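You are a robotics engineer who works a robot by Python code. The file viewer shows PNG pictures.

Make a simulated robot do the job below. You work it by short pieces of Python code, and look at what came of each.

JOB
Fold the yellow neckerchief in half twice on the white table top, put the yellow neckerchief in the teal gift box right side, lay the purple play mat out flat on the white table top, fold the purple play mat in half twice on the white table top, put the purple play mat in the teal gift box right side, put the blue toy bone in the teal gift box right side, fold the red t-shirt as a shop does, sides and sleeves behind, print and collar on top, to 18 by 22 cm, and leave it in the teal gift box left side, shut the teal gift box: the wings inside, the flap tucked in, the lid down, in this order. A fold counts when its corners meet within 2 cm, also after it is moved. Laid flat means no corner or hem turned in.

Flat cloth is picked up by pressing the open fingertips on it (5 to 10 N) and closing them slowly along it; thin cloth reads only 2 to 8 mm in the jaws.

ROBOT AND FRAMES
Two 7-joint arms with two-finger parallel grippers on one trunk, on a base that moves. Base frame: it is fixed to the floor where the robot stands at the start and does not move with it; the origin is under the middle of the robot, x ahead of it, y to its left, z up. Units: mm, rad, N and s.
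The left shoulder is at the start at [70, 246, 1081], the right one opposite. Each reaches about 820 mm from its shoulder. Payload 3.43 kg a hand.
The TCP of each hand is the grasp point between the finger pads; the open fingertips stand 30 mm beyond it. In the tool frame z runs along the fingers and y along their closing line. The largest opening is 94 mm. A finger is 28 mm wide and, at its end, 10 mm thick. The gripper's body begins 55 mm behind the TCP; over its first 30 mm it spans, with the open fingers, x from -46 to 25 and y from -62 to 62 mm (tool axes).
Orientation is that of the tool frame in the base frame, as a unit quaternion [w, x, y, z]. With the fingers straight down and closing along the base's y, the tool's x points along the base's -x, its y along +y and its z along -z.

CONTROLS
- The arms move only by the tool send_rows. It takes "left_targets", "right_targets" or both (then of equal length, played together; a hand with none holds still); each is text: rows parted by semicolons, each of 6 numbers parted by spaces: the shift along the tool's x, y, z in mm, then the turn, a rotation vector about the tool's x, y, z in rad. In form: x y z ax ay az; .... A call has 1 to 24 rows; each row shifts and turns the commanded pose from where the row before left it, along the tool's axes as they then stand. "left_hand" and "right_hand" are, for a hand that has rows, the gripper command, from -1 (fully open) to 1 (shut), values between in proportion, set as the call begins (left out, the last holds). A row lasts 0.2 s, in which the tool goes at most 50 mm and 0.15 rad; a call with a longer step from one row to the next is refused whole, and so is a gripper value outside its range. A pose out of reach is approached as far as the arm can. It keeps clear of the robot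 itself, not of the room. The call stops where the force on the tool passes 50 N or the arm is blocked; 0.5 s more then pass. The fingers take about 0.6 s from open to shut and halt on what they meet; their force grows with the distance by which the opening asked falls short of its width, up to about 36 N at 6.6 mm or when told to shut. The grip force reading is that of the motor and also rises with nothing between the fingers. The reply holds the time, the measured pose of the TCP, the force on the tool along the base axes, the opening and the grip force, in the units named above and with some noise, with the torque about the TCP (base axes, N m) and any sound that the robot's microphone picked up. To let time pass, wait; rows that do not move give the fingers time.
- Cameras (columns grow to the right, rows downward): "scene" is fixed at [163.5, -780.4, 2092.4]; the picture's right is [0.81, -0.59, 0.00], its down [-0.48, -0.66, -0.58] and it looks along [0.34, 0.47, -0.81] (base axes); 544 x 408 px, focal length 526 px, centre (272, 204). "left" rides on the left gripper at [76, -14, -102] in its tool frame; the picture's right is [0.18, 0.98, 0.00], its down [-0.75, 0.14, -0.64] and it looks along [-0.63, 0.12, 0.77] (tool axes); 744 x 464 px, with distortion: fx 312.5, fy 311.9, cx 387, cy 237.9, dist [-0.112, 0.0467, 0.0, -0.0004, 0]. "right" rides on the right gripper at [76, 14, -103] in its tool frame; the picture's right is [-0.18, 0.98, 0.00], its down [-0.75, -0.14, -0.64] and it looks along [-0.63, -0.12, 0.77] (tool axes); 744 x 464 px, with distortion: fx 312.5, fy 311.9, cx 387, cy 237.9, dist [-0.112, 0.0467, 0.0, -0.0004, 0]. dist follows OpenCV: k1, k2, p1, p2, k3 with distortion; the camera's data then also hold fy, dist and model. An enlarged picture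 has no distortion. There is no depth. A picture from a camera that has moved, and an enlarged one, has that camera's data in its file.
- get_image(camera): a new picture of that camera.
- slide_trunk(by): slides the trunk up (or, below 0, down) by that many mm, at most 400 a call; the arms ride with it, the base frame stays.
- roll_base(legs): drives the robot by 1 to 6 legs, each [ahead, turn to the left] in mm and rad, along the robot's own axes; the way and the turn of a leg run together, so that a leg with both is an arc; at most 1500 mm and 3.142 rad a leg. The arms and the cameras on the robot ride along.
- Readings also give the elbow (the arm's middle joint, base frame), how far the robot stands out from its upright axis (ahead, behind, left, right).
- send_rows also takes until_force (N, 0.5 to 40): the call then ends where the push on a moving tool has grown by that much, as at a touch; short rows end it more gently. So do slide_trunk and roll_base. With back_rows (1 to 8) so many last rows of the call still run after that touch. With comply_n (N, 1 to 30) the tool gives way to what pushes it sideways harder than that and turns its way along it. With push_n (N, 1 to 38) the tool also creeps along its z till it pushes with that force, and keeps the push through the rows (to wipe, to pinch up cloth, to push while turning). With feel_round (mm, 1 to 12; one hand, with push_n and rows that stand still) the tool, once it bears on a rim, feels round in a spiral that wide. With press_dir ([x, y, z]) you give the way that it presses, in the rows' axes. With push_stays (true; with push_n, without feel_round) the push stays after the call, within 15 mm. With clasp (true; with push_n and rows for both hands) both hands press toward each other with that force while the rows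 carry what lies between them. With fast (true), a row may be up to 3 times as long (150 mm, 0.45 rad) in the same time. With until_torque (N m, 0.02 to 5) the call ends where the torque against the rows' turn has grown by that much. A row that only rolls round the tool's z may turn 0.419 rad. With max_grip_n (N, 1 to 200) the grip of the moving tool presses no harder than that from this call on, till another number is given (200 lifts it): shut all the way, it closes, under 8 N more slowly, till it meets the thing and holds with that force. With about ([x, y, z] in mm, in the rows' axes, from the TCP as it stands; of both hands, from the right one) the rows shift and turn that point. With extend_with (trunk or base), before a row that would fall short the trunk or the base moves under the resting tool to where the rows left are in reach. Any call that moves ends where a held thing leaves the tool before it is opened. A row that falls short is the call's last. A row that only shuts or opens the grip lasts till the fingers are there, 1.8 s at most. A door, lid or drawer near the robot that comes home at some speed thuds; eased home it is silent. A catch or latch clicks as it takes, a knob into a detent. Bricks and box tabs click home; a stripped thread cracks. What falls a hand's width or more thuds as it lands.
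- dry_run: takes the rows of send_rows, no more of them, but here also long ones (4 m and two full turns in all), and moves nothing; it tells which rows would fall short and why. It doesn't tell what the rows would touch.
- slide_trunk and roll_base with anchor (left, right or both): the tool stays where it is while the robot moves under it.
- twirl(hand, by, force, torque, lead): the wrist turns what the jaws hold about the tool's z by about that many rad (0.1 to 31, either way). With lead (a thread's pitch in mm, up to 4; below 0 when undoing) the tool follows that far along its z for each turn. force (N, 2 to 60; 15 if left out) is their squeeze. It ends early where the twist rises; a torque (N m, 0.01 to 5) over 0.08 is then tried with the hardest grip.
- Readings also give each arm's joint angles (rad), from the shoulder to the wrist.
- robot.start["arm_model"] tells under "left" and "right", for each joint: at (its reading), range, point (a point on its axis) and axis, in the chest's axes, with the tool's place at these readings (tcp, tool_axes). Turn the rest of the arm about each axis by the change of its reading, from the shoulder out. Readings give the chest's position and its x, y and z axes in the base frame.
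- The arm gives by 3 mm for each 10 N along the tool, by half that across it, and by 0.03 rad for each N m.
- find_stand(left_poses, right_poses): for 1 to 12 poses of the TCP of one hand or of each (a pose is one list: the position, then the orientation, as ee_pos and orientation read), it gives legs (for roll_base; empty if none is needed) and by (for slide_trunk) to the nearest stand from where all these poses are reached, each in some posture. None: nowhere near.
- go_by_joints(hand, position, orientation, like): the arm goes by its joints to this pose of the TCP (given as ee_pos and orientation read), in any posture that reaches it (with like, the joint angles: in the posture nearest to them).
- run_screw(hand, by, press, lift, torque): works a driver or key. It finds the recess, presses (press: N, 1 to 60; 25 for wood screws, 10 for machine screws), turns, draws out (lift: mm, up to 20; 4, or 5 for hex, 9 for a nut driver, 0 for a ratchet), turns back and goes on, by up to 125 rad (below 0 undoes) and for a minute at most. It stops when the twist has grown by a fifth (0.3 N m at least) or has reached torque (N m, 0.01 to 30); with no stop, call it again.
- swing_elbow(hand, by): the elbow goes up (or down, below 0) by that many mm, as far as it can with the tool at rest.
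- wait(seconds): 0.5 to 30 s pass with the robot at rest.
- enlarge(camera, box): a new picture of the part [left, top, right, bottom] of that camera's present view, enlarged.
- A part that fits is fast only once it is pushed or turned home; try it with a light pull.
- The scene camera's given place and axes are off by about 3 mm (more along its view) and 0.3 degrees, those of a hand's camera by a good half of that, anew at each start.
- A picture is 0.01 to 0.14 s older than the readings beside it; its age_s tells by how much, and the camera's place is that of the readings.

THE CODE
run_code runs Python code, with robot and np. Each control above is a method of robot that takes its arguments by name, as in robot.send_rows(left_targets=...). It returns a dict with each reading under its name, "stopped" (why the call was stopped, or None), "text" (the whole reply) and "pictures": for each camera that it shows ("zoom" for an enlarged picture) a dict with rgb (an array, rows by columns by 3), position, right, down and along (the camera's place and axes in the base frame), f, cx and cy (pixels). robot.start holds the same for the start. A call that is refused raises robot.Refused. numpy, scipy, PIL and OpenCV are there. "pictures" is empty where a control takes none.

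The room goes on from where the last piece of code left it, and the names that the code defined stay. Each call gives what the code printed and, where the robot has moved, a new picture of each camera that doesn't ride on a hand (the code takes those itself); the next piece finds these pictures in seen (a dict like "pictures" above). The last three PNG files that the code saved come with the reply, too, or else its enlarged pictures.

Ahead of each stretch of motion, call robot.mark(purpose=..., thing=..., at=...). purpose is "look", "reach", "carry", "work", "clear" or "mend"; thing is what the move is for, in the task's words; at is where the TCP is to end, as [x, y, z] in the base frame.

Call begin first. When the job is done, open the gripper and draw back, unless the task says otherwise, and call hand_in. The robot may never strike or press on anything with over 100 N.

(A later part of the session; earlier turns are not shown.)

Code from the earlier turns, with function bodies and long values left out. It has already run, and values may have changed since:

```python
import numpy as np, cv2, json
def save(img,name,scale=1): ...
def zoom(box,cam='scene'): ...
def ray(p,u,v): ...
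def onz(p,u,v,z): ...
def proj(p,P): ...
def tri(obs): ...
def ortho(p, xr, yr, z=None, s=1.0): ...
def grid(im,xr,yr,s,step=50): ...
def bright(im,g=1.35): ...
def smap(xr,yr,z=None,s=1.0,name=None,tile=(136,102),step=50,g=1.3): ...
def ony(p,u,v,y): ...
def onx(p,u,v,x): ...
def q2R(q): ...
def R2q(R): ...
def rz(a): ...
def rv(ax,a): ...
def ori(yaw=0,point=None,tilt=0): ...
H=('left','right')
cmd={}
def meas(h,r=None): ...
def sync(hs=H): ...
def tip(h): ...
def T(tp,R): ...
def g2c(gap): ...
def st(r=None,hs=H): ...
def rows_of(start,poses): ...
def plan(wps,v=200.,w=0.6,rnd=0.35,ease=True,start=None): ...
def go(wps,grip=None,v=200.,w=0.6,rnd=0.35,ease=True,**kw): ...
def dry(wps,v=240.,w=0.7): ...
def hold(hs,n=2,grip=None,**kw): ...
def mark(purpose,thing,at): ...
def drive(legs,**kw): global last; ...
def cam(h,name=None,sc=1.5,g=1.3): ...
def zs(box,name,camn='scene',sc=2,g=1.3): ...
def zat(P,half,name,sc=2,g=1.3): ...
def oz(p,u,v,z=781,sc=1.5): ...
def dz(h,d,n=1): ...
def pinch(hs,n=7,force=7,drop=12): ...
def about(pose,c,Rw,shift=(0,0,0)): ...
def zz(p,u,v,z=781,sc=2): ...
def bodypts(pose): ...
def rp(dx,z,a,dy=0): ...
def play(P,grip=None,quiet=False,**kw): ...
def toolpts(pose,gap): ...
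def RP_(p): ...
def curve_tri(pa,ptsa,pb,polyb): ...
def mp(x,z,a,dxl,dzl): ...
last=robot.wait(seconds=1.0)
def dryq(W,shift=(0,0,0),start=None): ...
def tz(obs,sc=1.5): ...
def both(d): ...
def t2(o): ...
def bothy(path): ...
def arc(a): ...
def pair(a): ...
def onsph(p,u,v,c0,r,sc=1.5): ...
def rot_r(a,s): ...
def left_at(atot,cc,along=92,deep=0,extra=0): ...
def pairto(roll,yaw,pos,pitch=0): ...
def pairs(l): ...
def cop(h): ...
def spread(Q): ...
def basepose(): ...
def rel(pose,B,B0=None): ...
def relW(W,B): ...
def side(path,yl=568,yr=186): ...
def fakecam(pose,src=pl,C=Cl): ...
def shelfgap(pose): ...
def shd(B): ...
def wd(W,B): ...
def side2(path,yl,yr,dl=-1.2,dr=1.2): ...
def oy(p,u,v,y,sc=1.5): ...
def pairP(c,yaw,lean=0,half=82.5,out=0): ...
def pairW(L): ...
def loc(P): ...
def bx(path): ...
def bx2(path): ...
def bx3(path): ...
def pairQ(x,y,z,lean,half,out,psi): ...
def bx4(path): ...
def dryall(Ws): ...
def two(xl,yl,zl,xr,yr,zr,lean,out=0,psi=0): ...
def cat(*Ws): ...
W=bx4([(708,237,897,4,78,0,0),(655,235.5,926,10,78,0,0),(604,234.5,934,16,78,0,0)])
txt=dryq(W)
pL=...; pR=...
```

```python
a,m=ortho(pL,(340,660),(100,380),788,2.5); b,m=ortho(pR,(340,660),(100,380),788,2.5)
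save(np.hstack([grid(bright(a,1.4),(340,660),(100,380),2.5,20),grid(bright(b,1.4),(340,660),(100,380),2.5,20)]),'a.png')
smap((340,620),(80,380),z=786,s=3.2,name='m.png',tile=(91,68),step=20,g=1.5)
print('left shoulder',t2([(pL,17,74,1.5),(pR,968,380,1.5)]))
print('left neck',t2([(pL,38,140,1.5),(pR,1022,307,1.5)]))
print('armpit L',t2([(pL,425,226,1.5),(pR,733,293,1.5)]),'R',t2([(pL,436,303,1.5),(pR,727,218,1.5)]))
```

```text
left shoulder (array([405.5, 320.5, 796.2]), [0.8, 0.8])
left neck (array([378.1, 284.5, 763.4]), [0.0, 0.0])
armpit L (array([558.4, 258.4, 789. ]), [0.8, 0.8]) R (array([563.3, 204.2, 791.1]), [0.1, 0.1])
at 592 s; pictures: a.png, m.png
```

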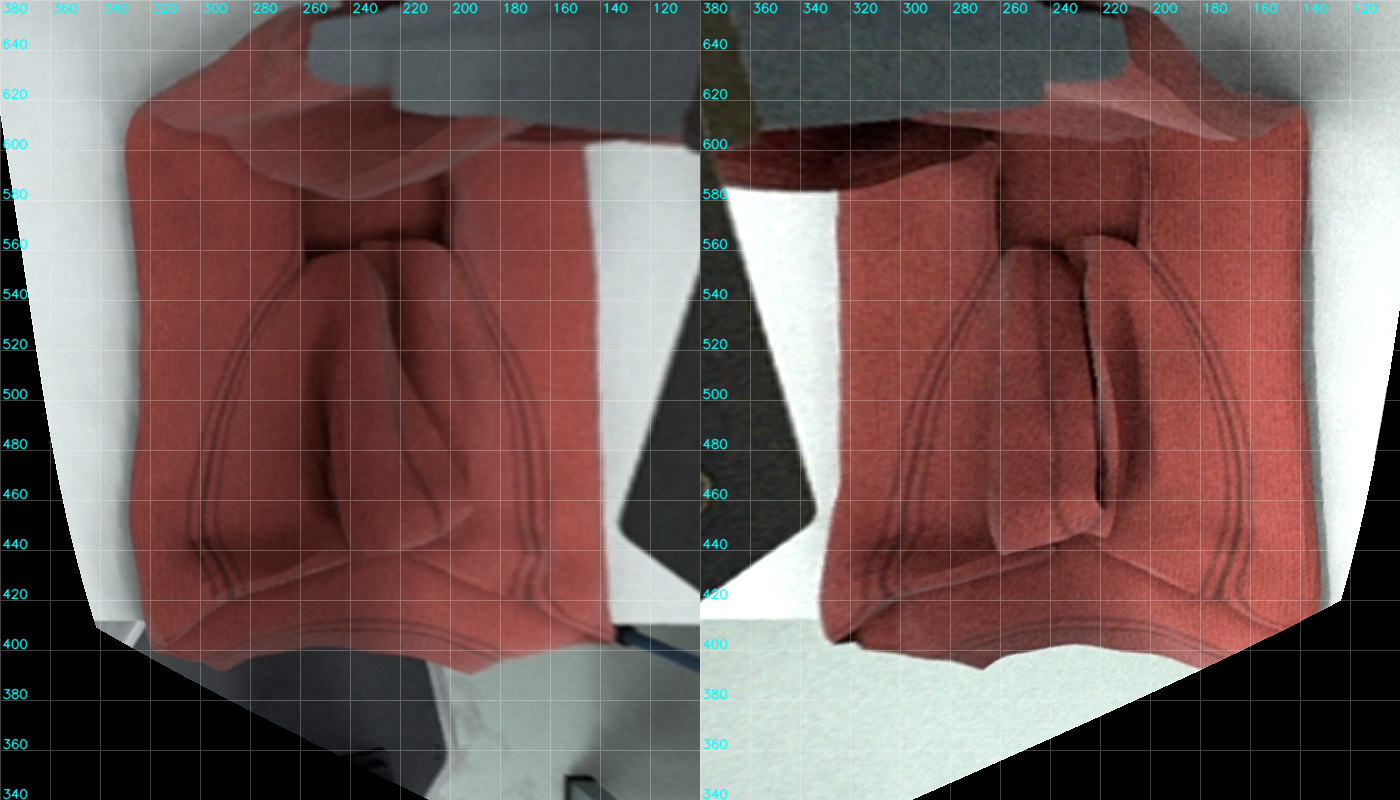

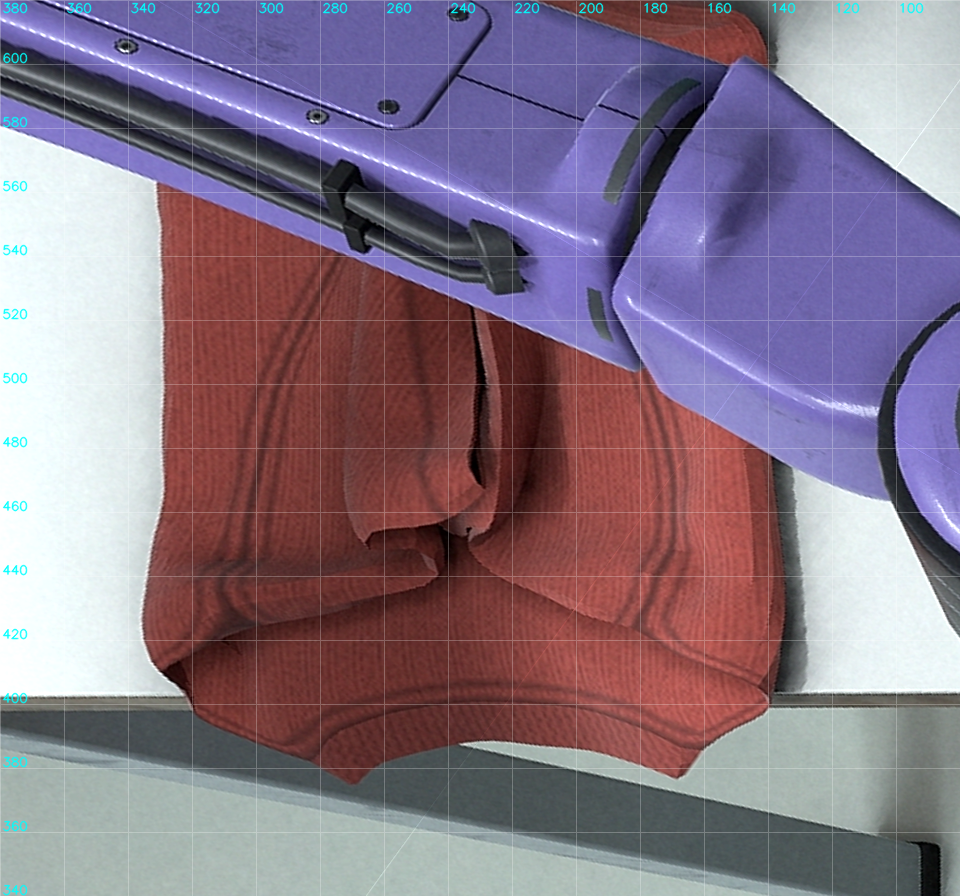

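```python
mark('work','red t-shirt',(420,309,815))
W=bx4([(552,233.5,925,28,78,0,0),(503,232.5,894,42,78,0,0),(466,231.5,852,54,78,0,0),(447,231,814,60,78,0,0)])
W2=bx4([(446,231,796,60,78,0,0),(419,231,796,60,78,0,0),(400,231,815,70,78,0,0),(345,231,808,80,78,0,0)])
txt=dryall([W,W2]); print(txt[:300], wd(cat(W,W2),basepose()))
if 'every row' in txt:
    go(W,v=120)
    pL=cam('left','l.png'); pR=cam('right','r.png')
    smap((320,640),(80,380),z=795,s=3.0,name='m.png',tile=(91,68),step=20,g=1.5)
```

```text
every row is in reach {'left': [439, 345, 294, 291, 300, 279, 264, 263], 'right': [478, 419, 397, 403, 410, 402, 402, 418]}
t 596.2 stopped None base [-0.0, 28.7, 0.232]
  left tip [446.9 308.2 814.4] z [0.87, -0.0, -0.5] F [-0.6, -1.5, 3.6] gap 4.8 gf 33.6 dcmd [ 0.1  0.7 -0.4] elb [242.0, 292.0, 1259.0]
  right tip [446.1 152.6 814.4] z [0.87, -0.0, -0.5] F [-2.0, 2.9, 2.1] gap 5.8 gf 33.2 dcmd [ 0.9  0.4 -0.4] elb [385.0, -154.0, 962.0]
at 597 s; pictures: scene, l.png, r.png, m.png
```

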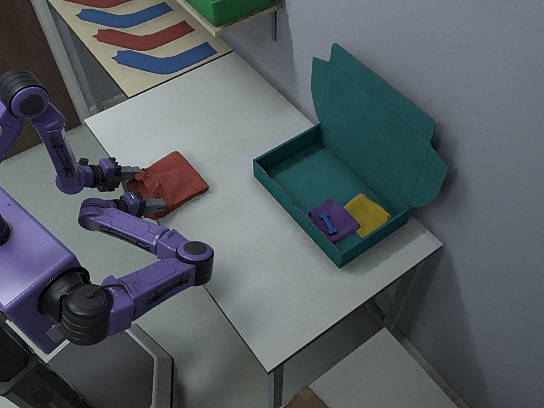

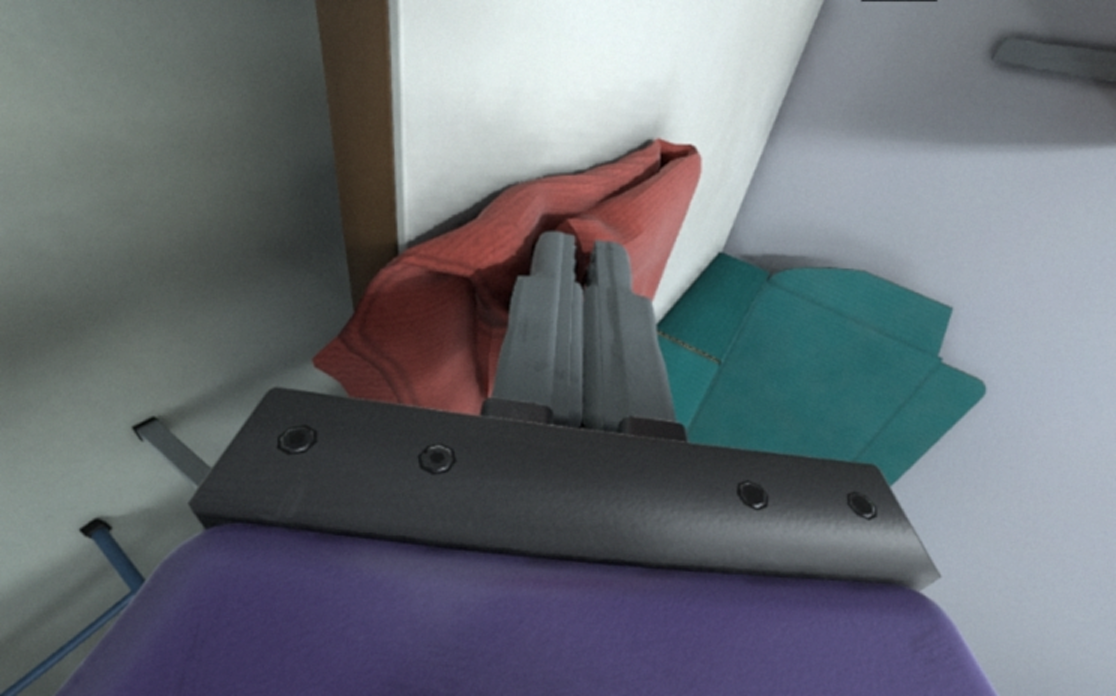

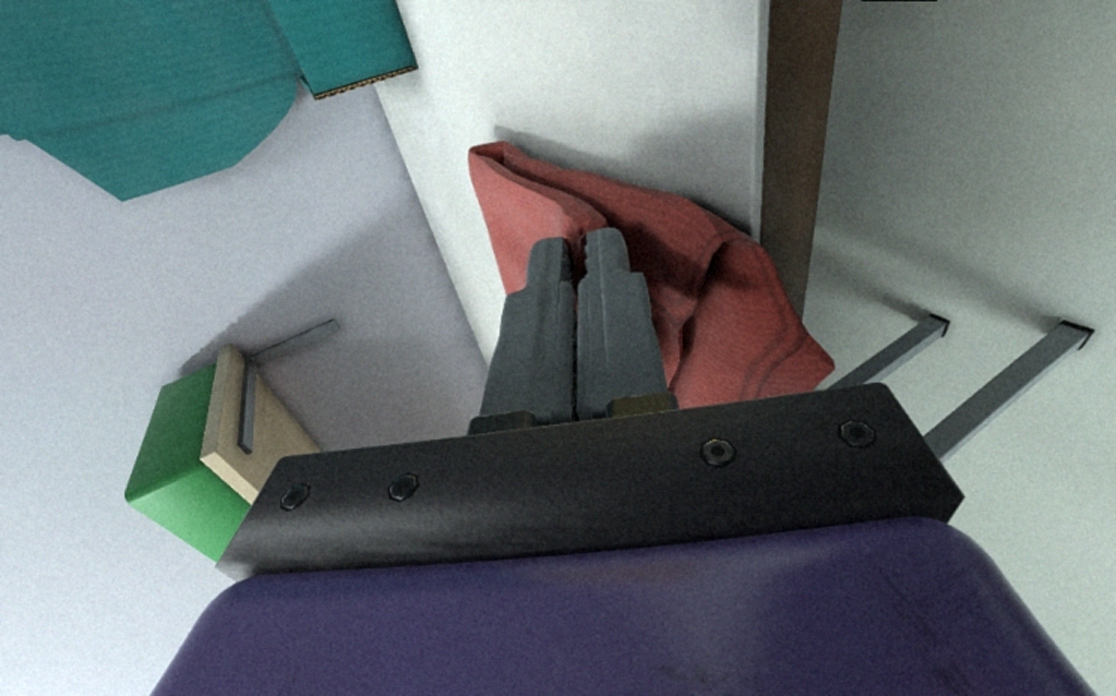

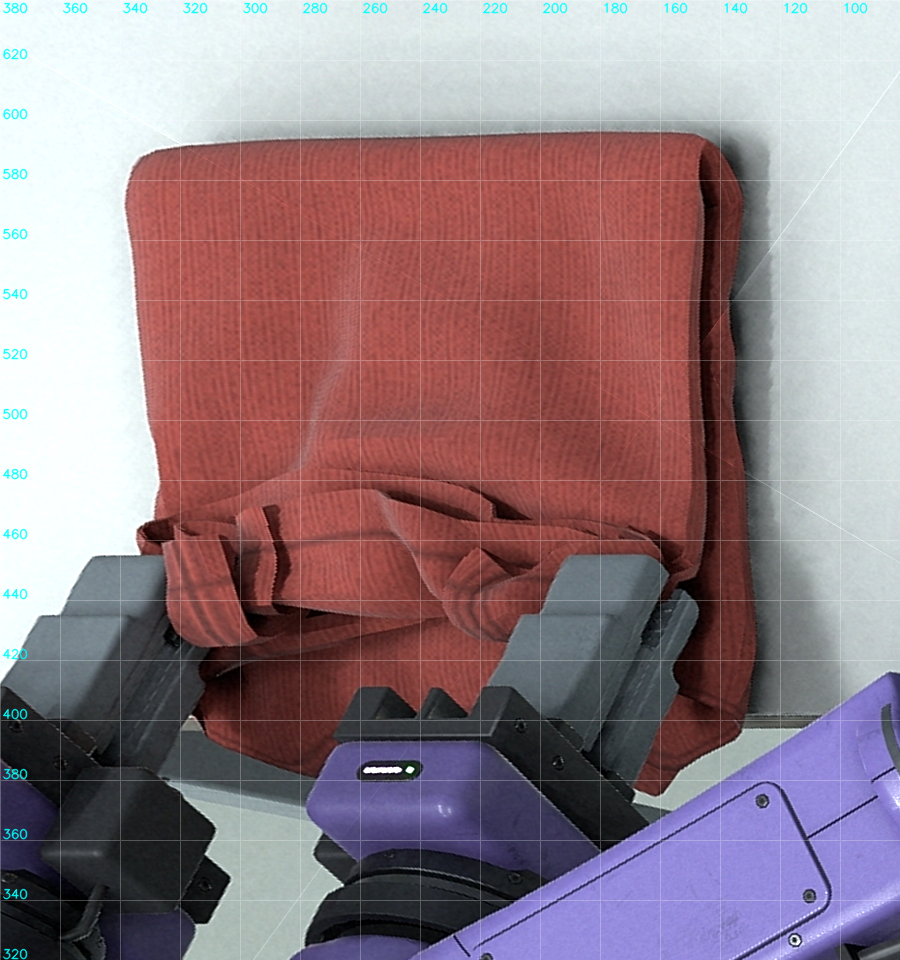

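```python
mark('work','red t-shirt',(393,309,812))
F0={h:np.array(last[h+' force'] if h+' force' in last else [0,0,0]) for h in H}
play({h:dz(h,[0,0,-24],8) for h in H},until_force=5)
```

```text
t 599.0 stopped stopped in row 8 (left hand): the force on the tool changed by as much as was asked; the commanded pose now lies on the row's line, as far along as the tool got base [0.1, 28.7, 0.232]
  left tip [446.8 308.  795.8] z [0.87, -0.0, -0.5] F [-0.6, -1.3, 5.9] gap 4.8 gf 33.6 dcmd [0. 0. 0.] elb [256.0, 290.0, 1240.0]
  right tip [446.1 152.9 796.1] z [0.87, -0.0, -0.5] F [-1.8, 3.0, 3.8] gap 5.8 gf 32.9 dcmd [0. 0. 0.] elb [385.0, -151.0, 962.0]
at 599 s; pictures: scene
```

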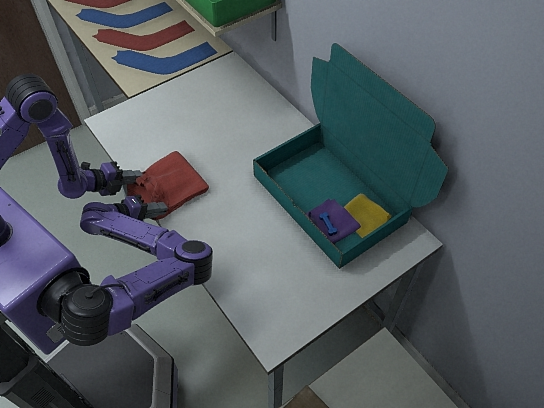

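```python
W={h:[(cmd[h][0]+np.array([0,0,-0.9]),cmd[h][1]),(cmd[h][0]+np.array([-27,0,-0.9]),cmd[h][1])] for h in H}
go(W,v=[5,35],rnd=0.1)
pL=cam('left','l.png'); pR=cam('right','r.png')
smap((320,640),(80,380),z=795,s=3.0,name='m.png',tile=(91,68),step=20,g=1.5)
```

```text
t 601.4 stopped None base [0.1, 28.7, 0.232]
  left tip [419.9 308.7 795.6] z [0.87, -0.0, -0.49] F [0.6, -1.5, 6.2] gap 4.8 gf 33.9 dcmd [-0.1 -0.6 -0.6] elb [256.0, 306.0, 1239.0]
  right tip [419.9 152.9 795.4] z [0.87, -0.0, -0.5] F [-0.9, 2.9, 6.1] gap 5.8 gf 33.2 dcmd [-0.7  0.1 -0.2] elb [374.0, -147.0, 943.0]
at 602 s; pictures: scene, l.png, r.png, m.png
```

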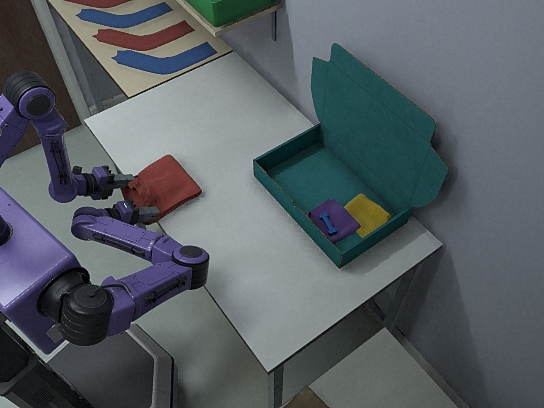

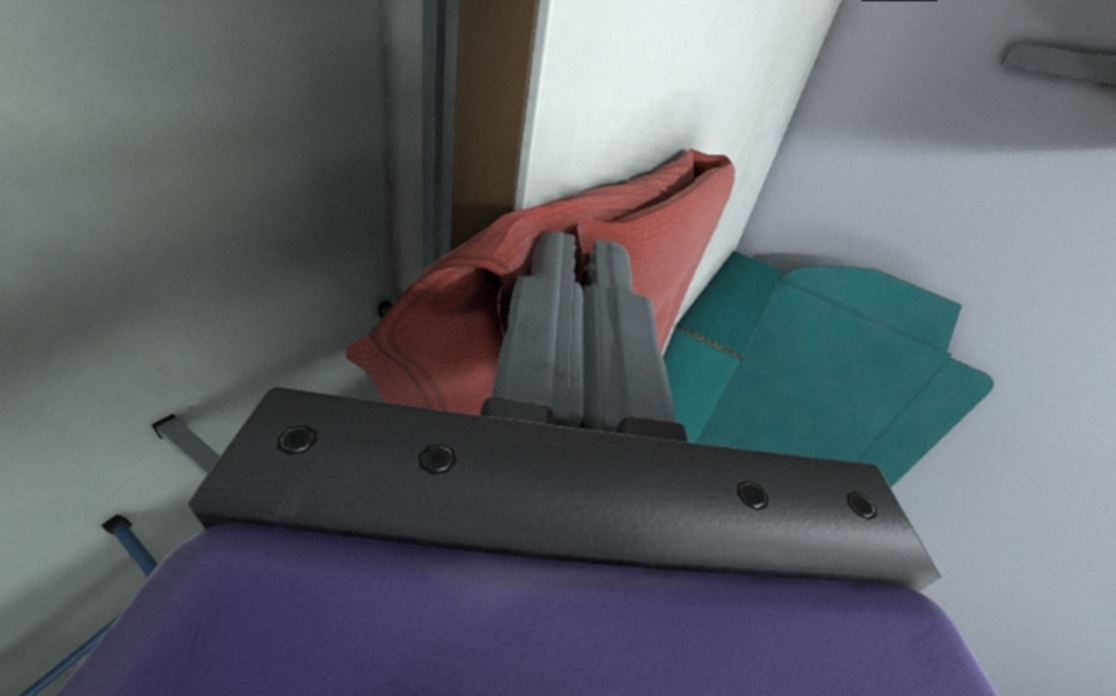

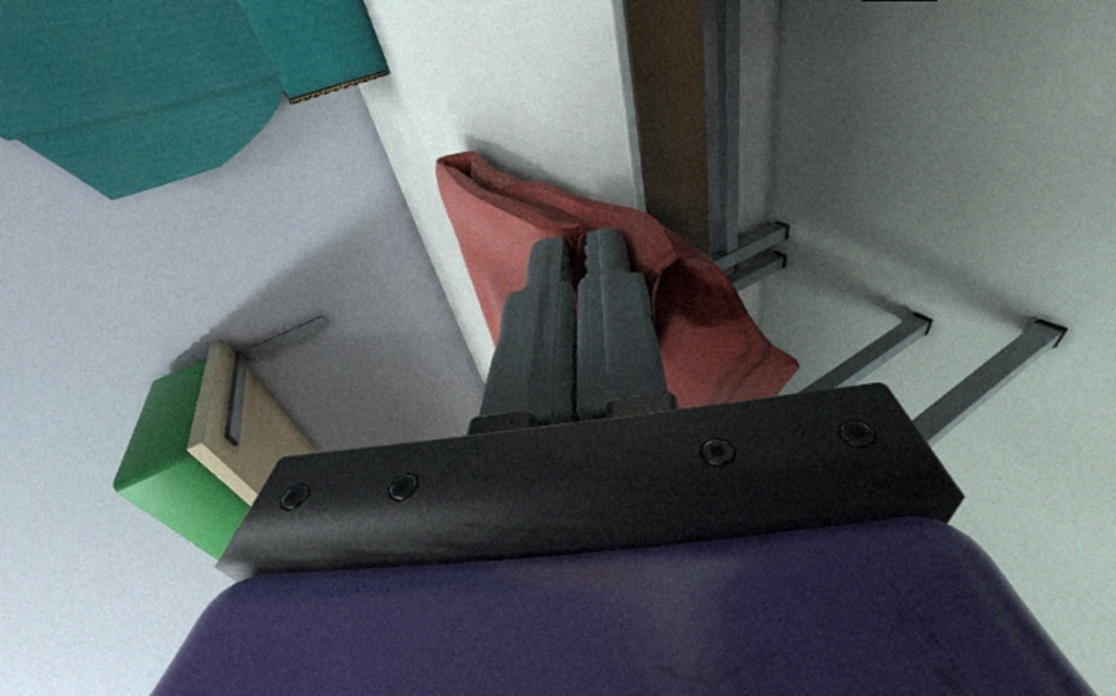

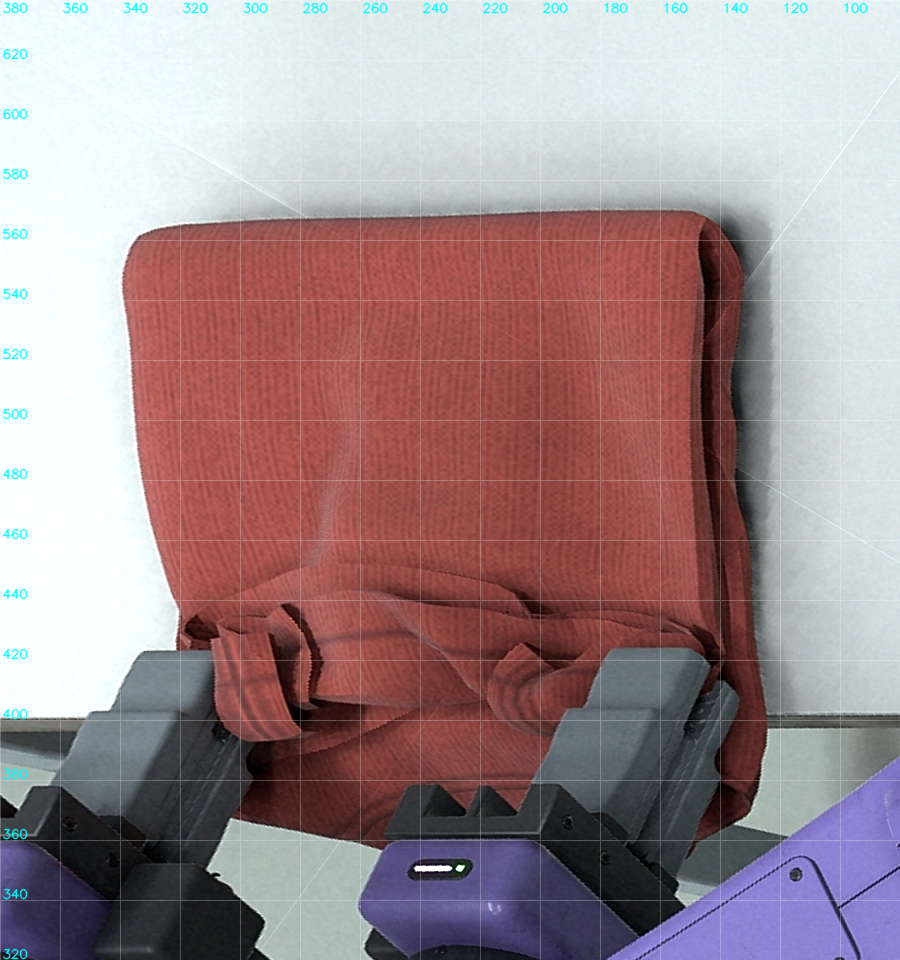

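```python
mark('clear','red t-shirt',(315,311,812))
W1=bx4([(415,231,807,62,78,0,0)])
W2=bx4([(385,231,812,72,78,0,0),(338,230,806,80,80,3,0)])
txt=dryall([W1,W2]); print(txt[:300], wd(cat(W1,W2),basepose()))
if 'every row' in txt:
    go(W1,v=50)
    hold(H,2,grip={'left':22,'right':22},quiet=True)
    go(W2,v=70)
    pL=cam('left','l.png'); pR=cam('right','r.png')
    smap((320,640),(80,380),z=795,s=3.0,name='m.png',tile=(91,68),step=20,g=1.5)
```

```text
every row is in reach {'left': [271, 260, 263], 'right': [399, 404, 408]}
t 602.6 stopped None base [-0.0, 28.7, 0.232]
  left tip [415.5 309.4 805.9] z [0.88, 0.0, -0.47] F [-1.2, -2.1, 2.5] gap 4.8 gf 33.6 dcmd [-0.6 -0.4  1. ] elb [252.0, 302.0, 1245.0]
  right tip [415.7 152.8 806. ] z [0.88, 0.0, -0.48] F [-2.0, 3.1, 1.1] gap 5.8 gf 33.5 dcmd [-0.8  0.3  0.8] elb [371.0, -147.0, 937.0]
t 605.6 stopped None base [0.1, 28.7, 0.232]
  left tip [338.4 310.3 805.8] z [0.98, -0.05, -0.17] F [-0.5, -2.6, 3.4] gap 21.8 gf 0.1 dcmd [-0.4 -0.1  0.2] elb [299.0, 273.0, 1125.0]
  right tip [339.  149.3 805.6] z [0.98, 0.06, -0.18] F [-2.7, 3.3, 2.1] gap 21.8 gf 0.0 dcmd [-1.   0.8  0.2] elb [280.0, -159.0, 840.0]
at 606 s; pictures: scene, l.png, r.png, m.png
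```

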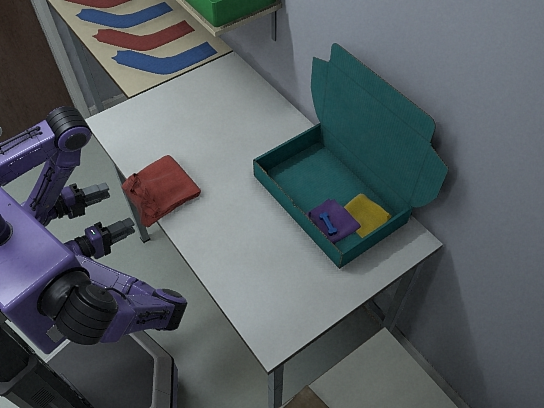

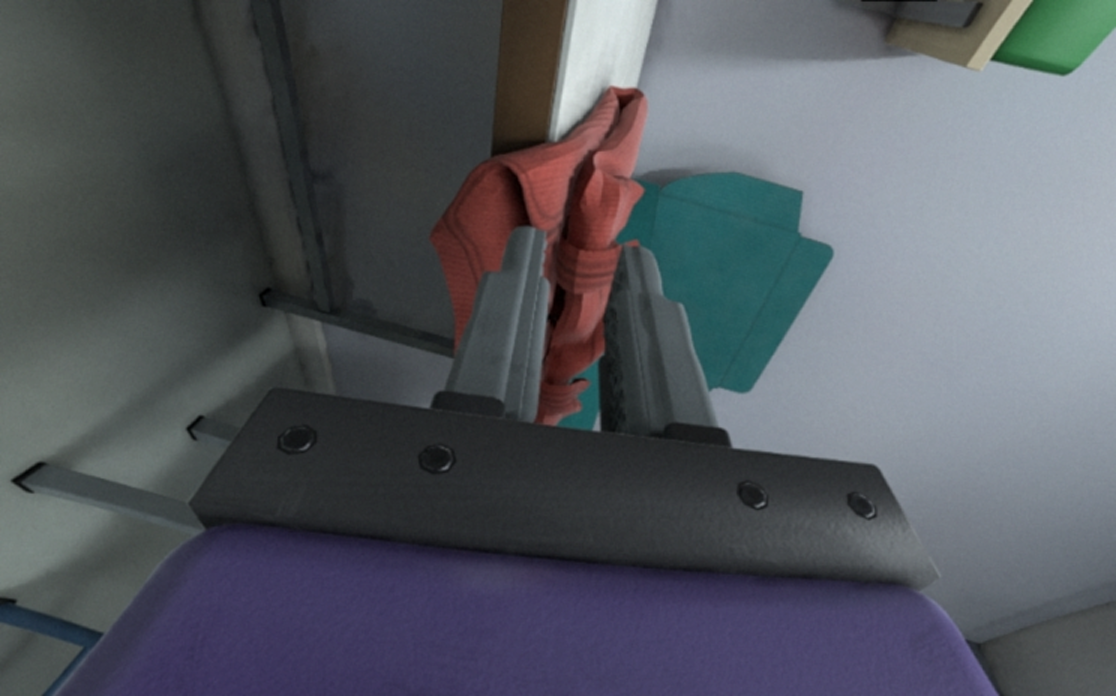

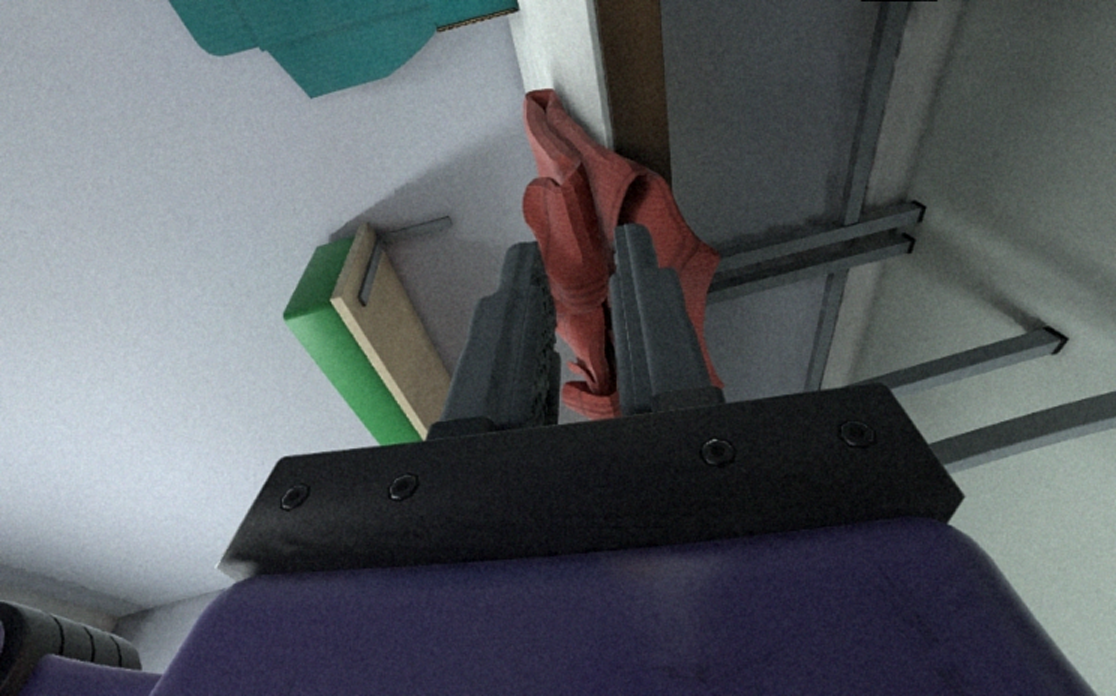

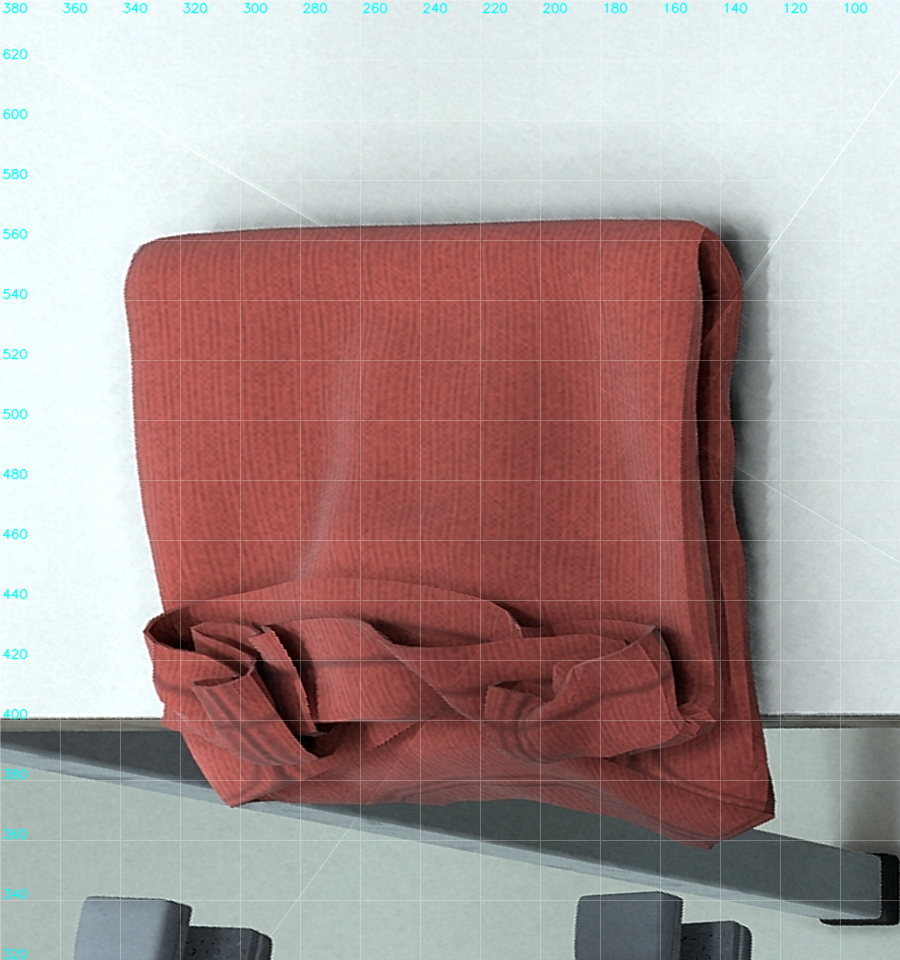

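```python
pz=zat((420,230,805),26,'z.png',g=1.5)
zl=zs([300,40,500,300],'zl.png',camn='left',sc=1.6,g=1.4)
zr=zs([300,40,500,300],'zr.png',camn='right',sc=1.6,g=1.7)
print(zl['rgb'].shape,zr['rgb'].shape)
```

```text
(462, 744, 3) (462, 744, 3)
at 606 s; pictures: z.png, zl.png, zr.png
```

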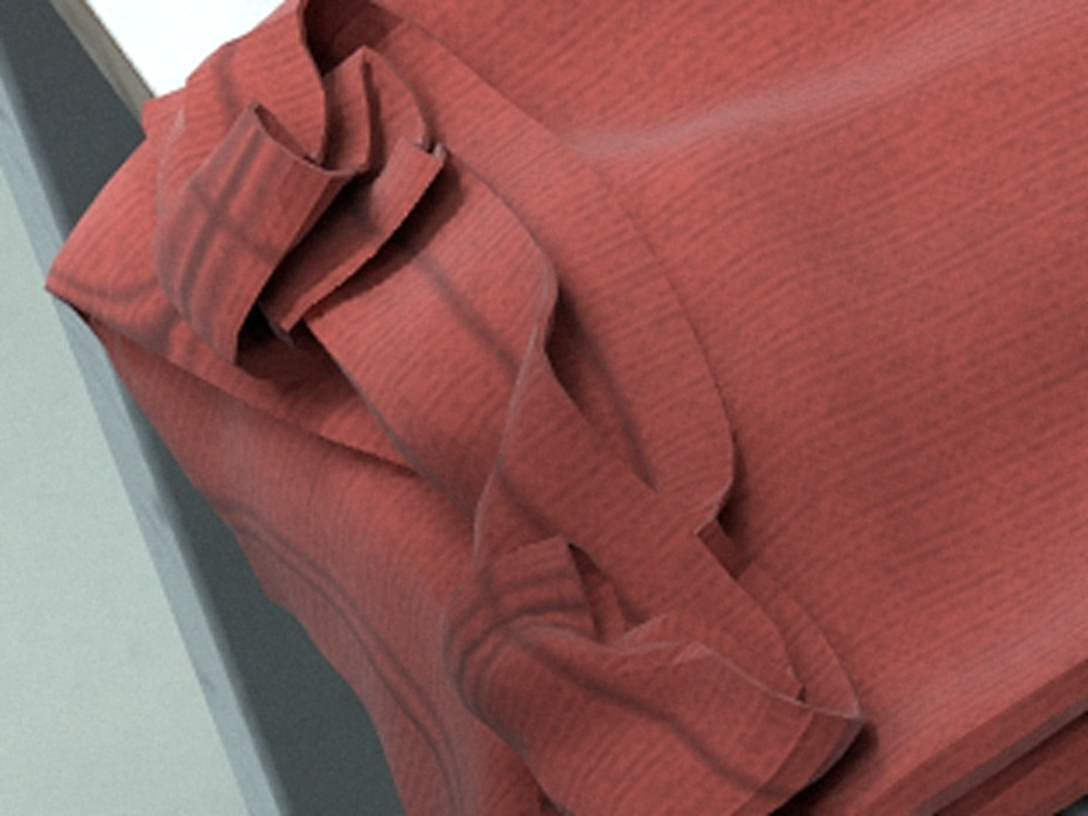

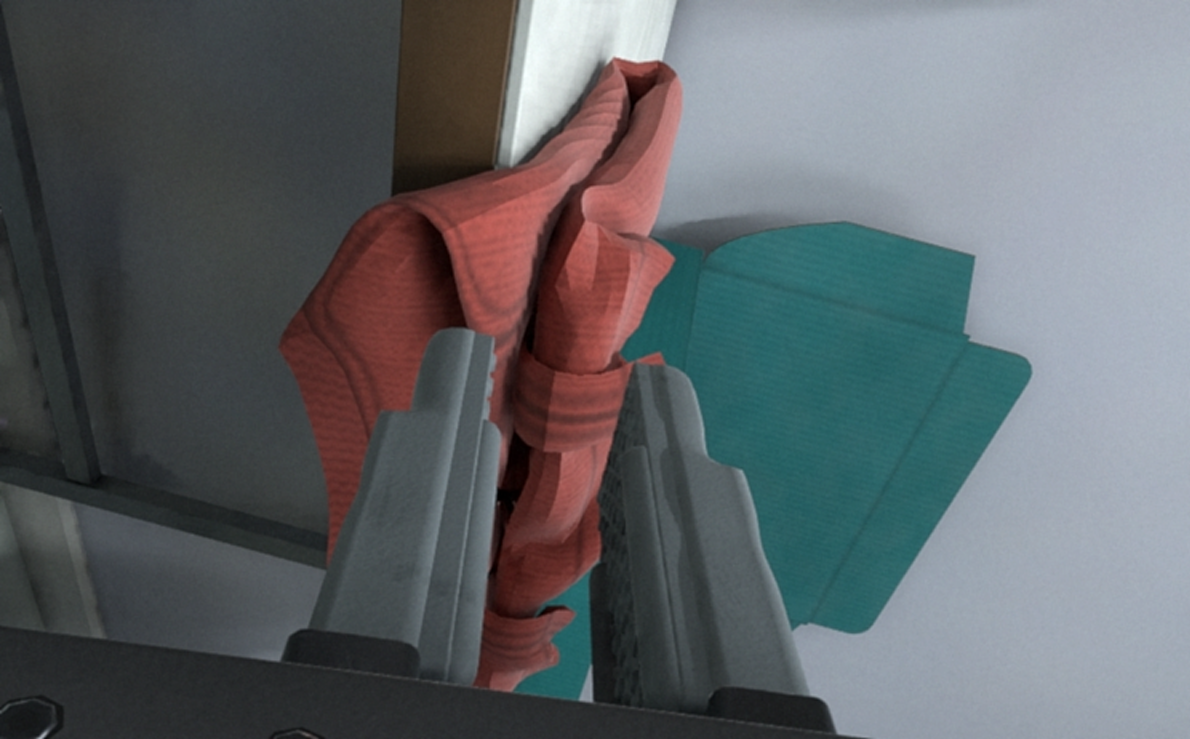

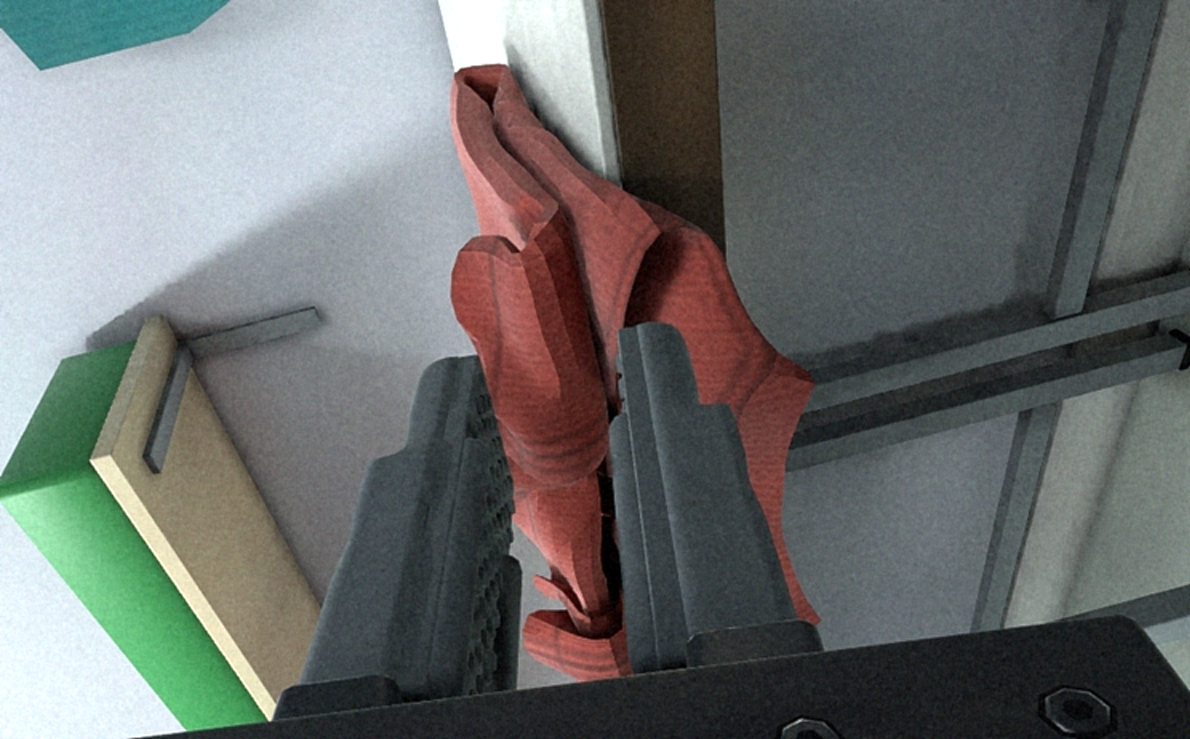

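```python
pz=zat((430,245,805),32,'z.png',g=1.5)
def mk(p,P,im,sc,c=(0,255,255)):
    u,v=proj(p,np.array(P,float)); cv2.circle(im,(int((u+.5)*sc),int((v+.5)*sc)),4,c,-1)
im=cv2.resize(bright(pz['rgb'],1.5),None,fx=2,fy=2,interpolation=cv2.INTER_CUBIC)
# rays of hand-camera features drawn into the scene zoom
for p,u,v,c in [(zl,674,256,(0,255,255)),(zl,662,356,(0,255,0)),(zl,585,222,(255,255,0)),(zr,557,205,(0,0,255)),(zr,470,242,(255,0,255)),(zl,680,85,(255,255,255)),(zr,456,75,(0,0,0))]:
    a=oz(p,u,v,790,1.6); b=oz(p,u,v,830,1.6); C=np.array(p['position']); d=(b-C)/np.linalg.norm(b-C)
    if d[0]<0: d=-d
    print(c,[tuple(np.round(C+d*(x-C[0])/d[0]).astype(int)) for x in (400,420,440,560)])
    for x in np.arange(390,570,10): mk(pz,C+d*(x-C[0])/d[0],im,2,c)
save(im,'z.png')
```

```text
(0, 255, 255) [(np.int64(400), np.int64(321), np.int64(819)), (np.int64(420), np.int64(313), np.int64(819)), (np.int64(440), np.int64(306), np.int64(820)), (np.int64(560), np.int64(261), np.int64(823))]
(0, 255, 0) [(np.int64(400), np.int64(297), np.int64(822)), (np.int64(420), np.int64(287), np.int64(823)), (np.int64(440), np.int64(277), np.int64(824)), (np.int64(560), np.int64(217), np.int64(830))]
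(255, 255, 0) [(np.int64(400), np.int64(323), np.int64(797)), (np.int64(420), np.int64(316), np.int64(796)), (np.int64(440), np.int64(309), np.int64(794)), (np.int64(560), np.int64(265), np.int64(784))]
(0, 0, 255) [(np.int64(400), np.int64(134), np.int64(792)), (np.int64(420), np.int64(141), np.int64(790)), (np.int64(440), np.int64(148), np.int64(787)), (np.int64(560), np.int64(192), np.int64(772))]
(255, 0, 255) [(np.int64(400), np.int64(137), np.int64(813)), (np.int64(420), np.int64(145), np.int64(812)), (np.int64(440), np.int64(152), np.int64(812)), (np.int64(560), np.int64(197), np.int64(810))]
(255, 255, 255) [(np.int64(400), np.int64(354), np.int64(810)), (np.int64(420), np.int64(350), np.int64(810)), (np.int64(440), np.int64(346), np.int64(810)), (np.int64(560), np.int64(321), np.int64(808))]
(0, 0, 0) [(np.int64(400), np.int64(105), np.int64(807)), (np.int64(420), np.int64(109), np.int64(806)), (np.int64(440), np.int64(113), np.int64(805)), (np.int64(560), np.int64(138), np.int64(800))]
at 606 s; pictures: z.png
```

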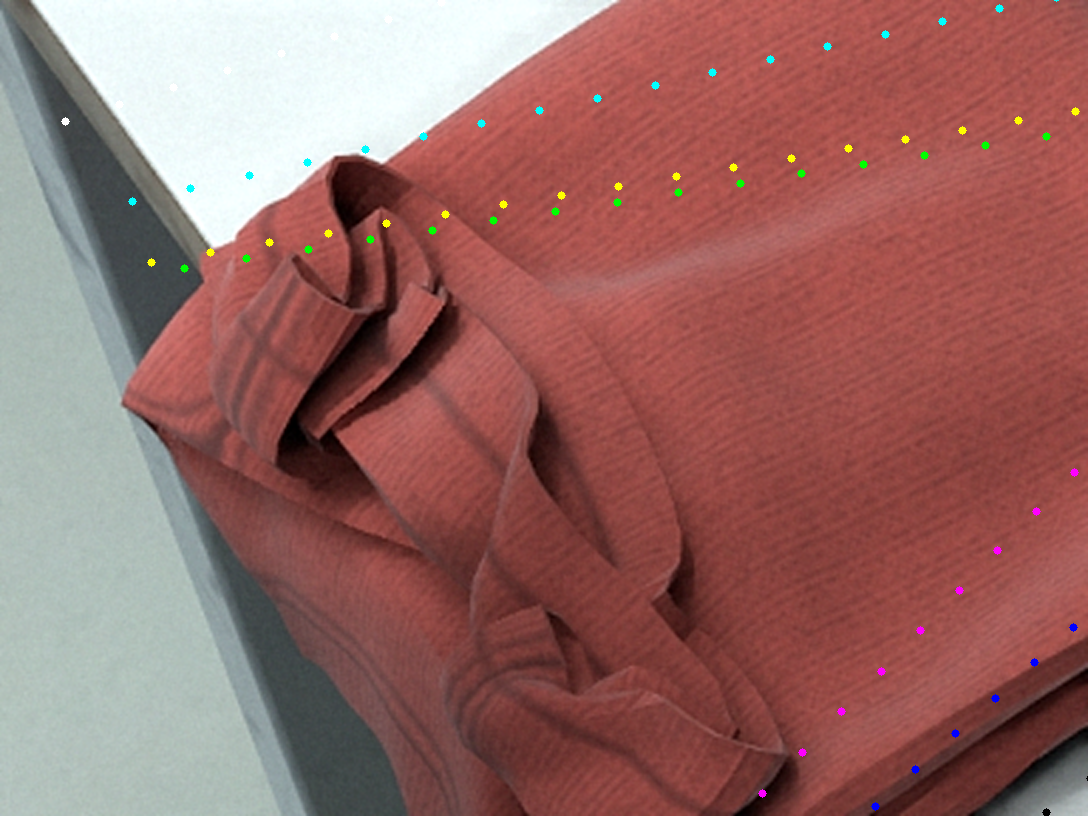

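```python
mark('mend','red t-shirt',(450,300,835))
last=robot.slide_trunk(by=35); sync(); st()
W1=bx4([(395,230,852,68,76,3,0),(462,230,850,42,71,0,0),(478,230,812,35,70,0,0)])
W2=bx4([(430,230,809,36,70,0,0),(400,230,803,42,70,0,0),(368,230,794,56,72,0,0),(332,230,790,76,78,3,0)])
txt=dryall([W1,W2]); print(txt[:300], wd(cat(W1,W2),basepose()))
if 'every row' in txt:
    go(W1,v=[150,150,80])
    go(W2,v=[55,55,70,90])
    pL=cam('left','l.png'); pR=cam('right','r.png')
    smap((320,640),(80,380),z=795,s=3.0,name='m.png',tile=(91,68),step=20,g=1.5)
```

```text
t 606.8 stopped None base [0.1, 28.7, 0.232]
  left tip [338.1 310.2 840.6] z [0.98, -0.05, -0.17] F [-0.9, -2.4, 4.0] gap 21.8 gf 0.0 dcmd [0. 0. 0.] elb [299.0, 278.0, 1161.0]
  right tip [338.5 149.1 840.5] z [0.98, 0.06, -0.18] F [-2.7, 4.1, 1.0] gap 21.8 gf 0.0 dcmd [0. 0. 0.] elb [281.0, -158.9, 875.0]
every row is in reach {'left': [233, 310, 351, 304, 267, 239, 262], 'right': [373, 407, 430, 407, 393, 393, 410]}
t 609.4 stopped None base [0.1, 28.7, 0.232]
  left tip [478.  300.  811.1] z [0.57, 0.0, -0.82] F [-0.9, -0.3, 2.0] gap 21.8 gf 0.0 dcmd [-0.1  0.   0.8] elb [232.0, 319.0, 1305.0]
  right tip [477.8 160.4 813. ] z [0.58, 0.0, -0.82] F [-1.2, 1.8, 1.0] gap 21.8 gf 0.0 dcmd [ 0.3 -0.4 -0.9] elb [354.0, -172.0, 942.0]
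t 613.1 stopped None base [0.1, 28.7, 0.232]
  left tip [331.6 307.8 790.1] z [0.97, -0.06, -0.25] F [-0.2, -1.9, 3.9] gap 21.8 gf 0.0 dcmd [ 0.3  0.1 -0.3] elb [303.0, 288.0, 1124.0]
  right tip [331.4 152.7 790.7] z [0.97, 0.06, -0.24] F [-2.8, 2.6, 1.4] gap 21.8 gf 0.1 dcmd [ 0.5 -0.6 -0.8] elb [279.0, -153.0, 875.0]
at 613 s; pictures: scene, l.png, r.png, m.png
```

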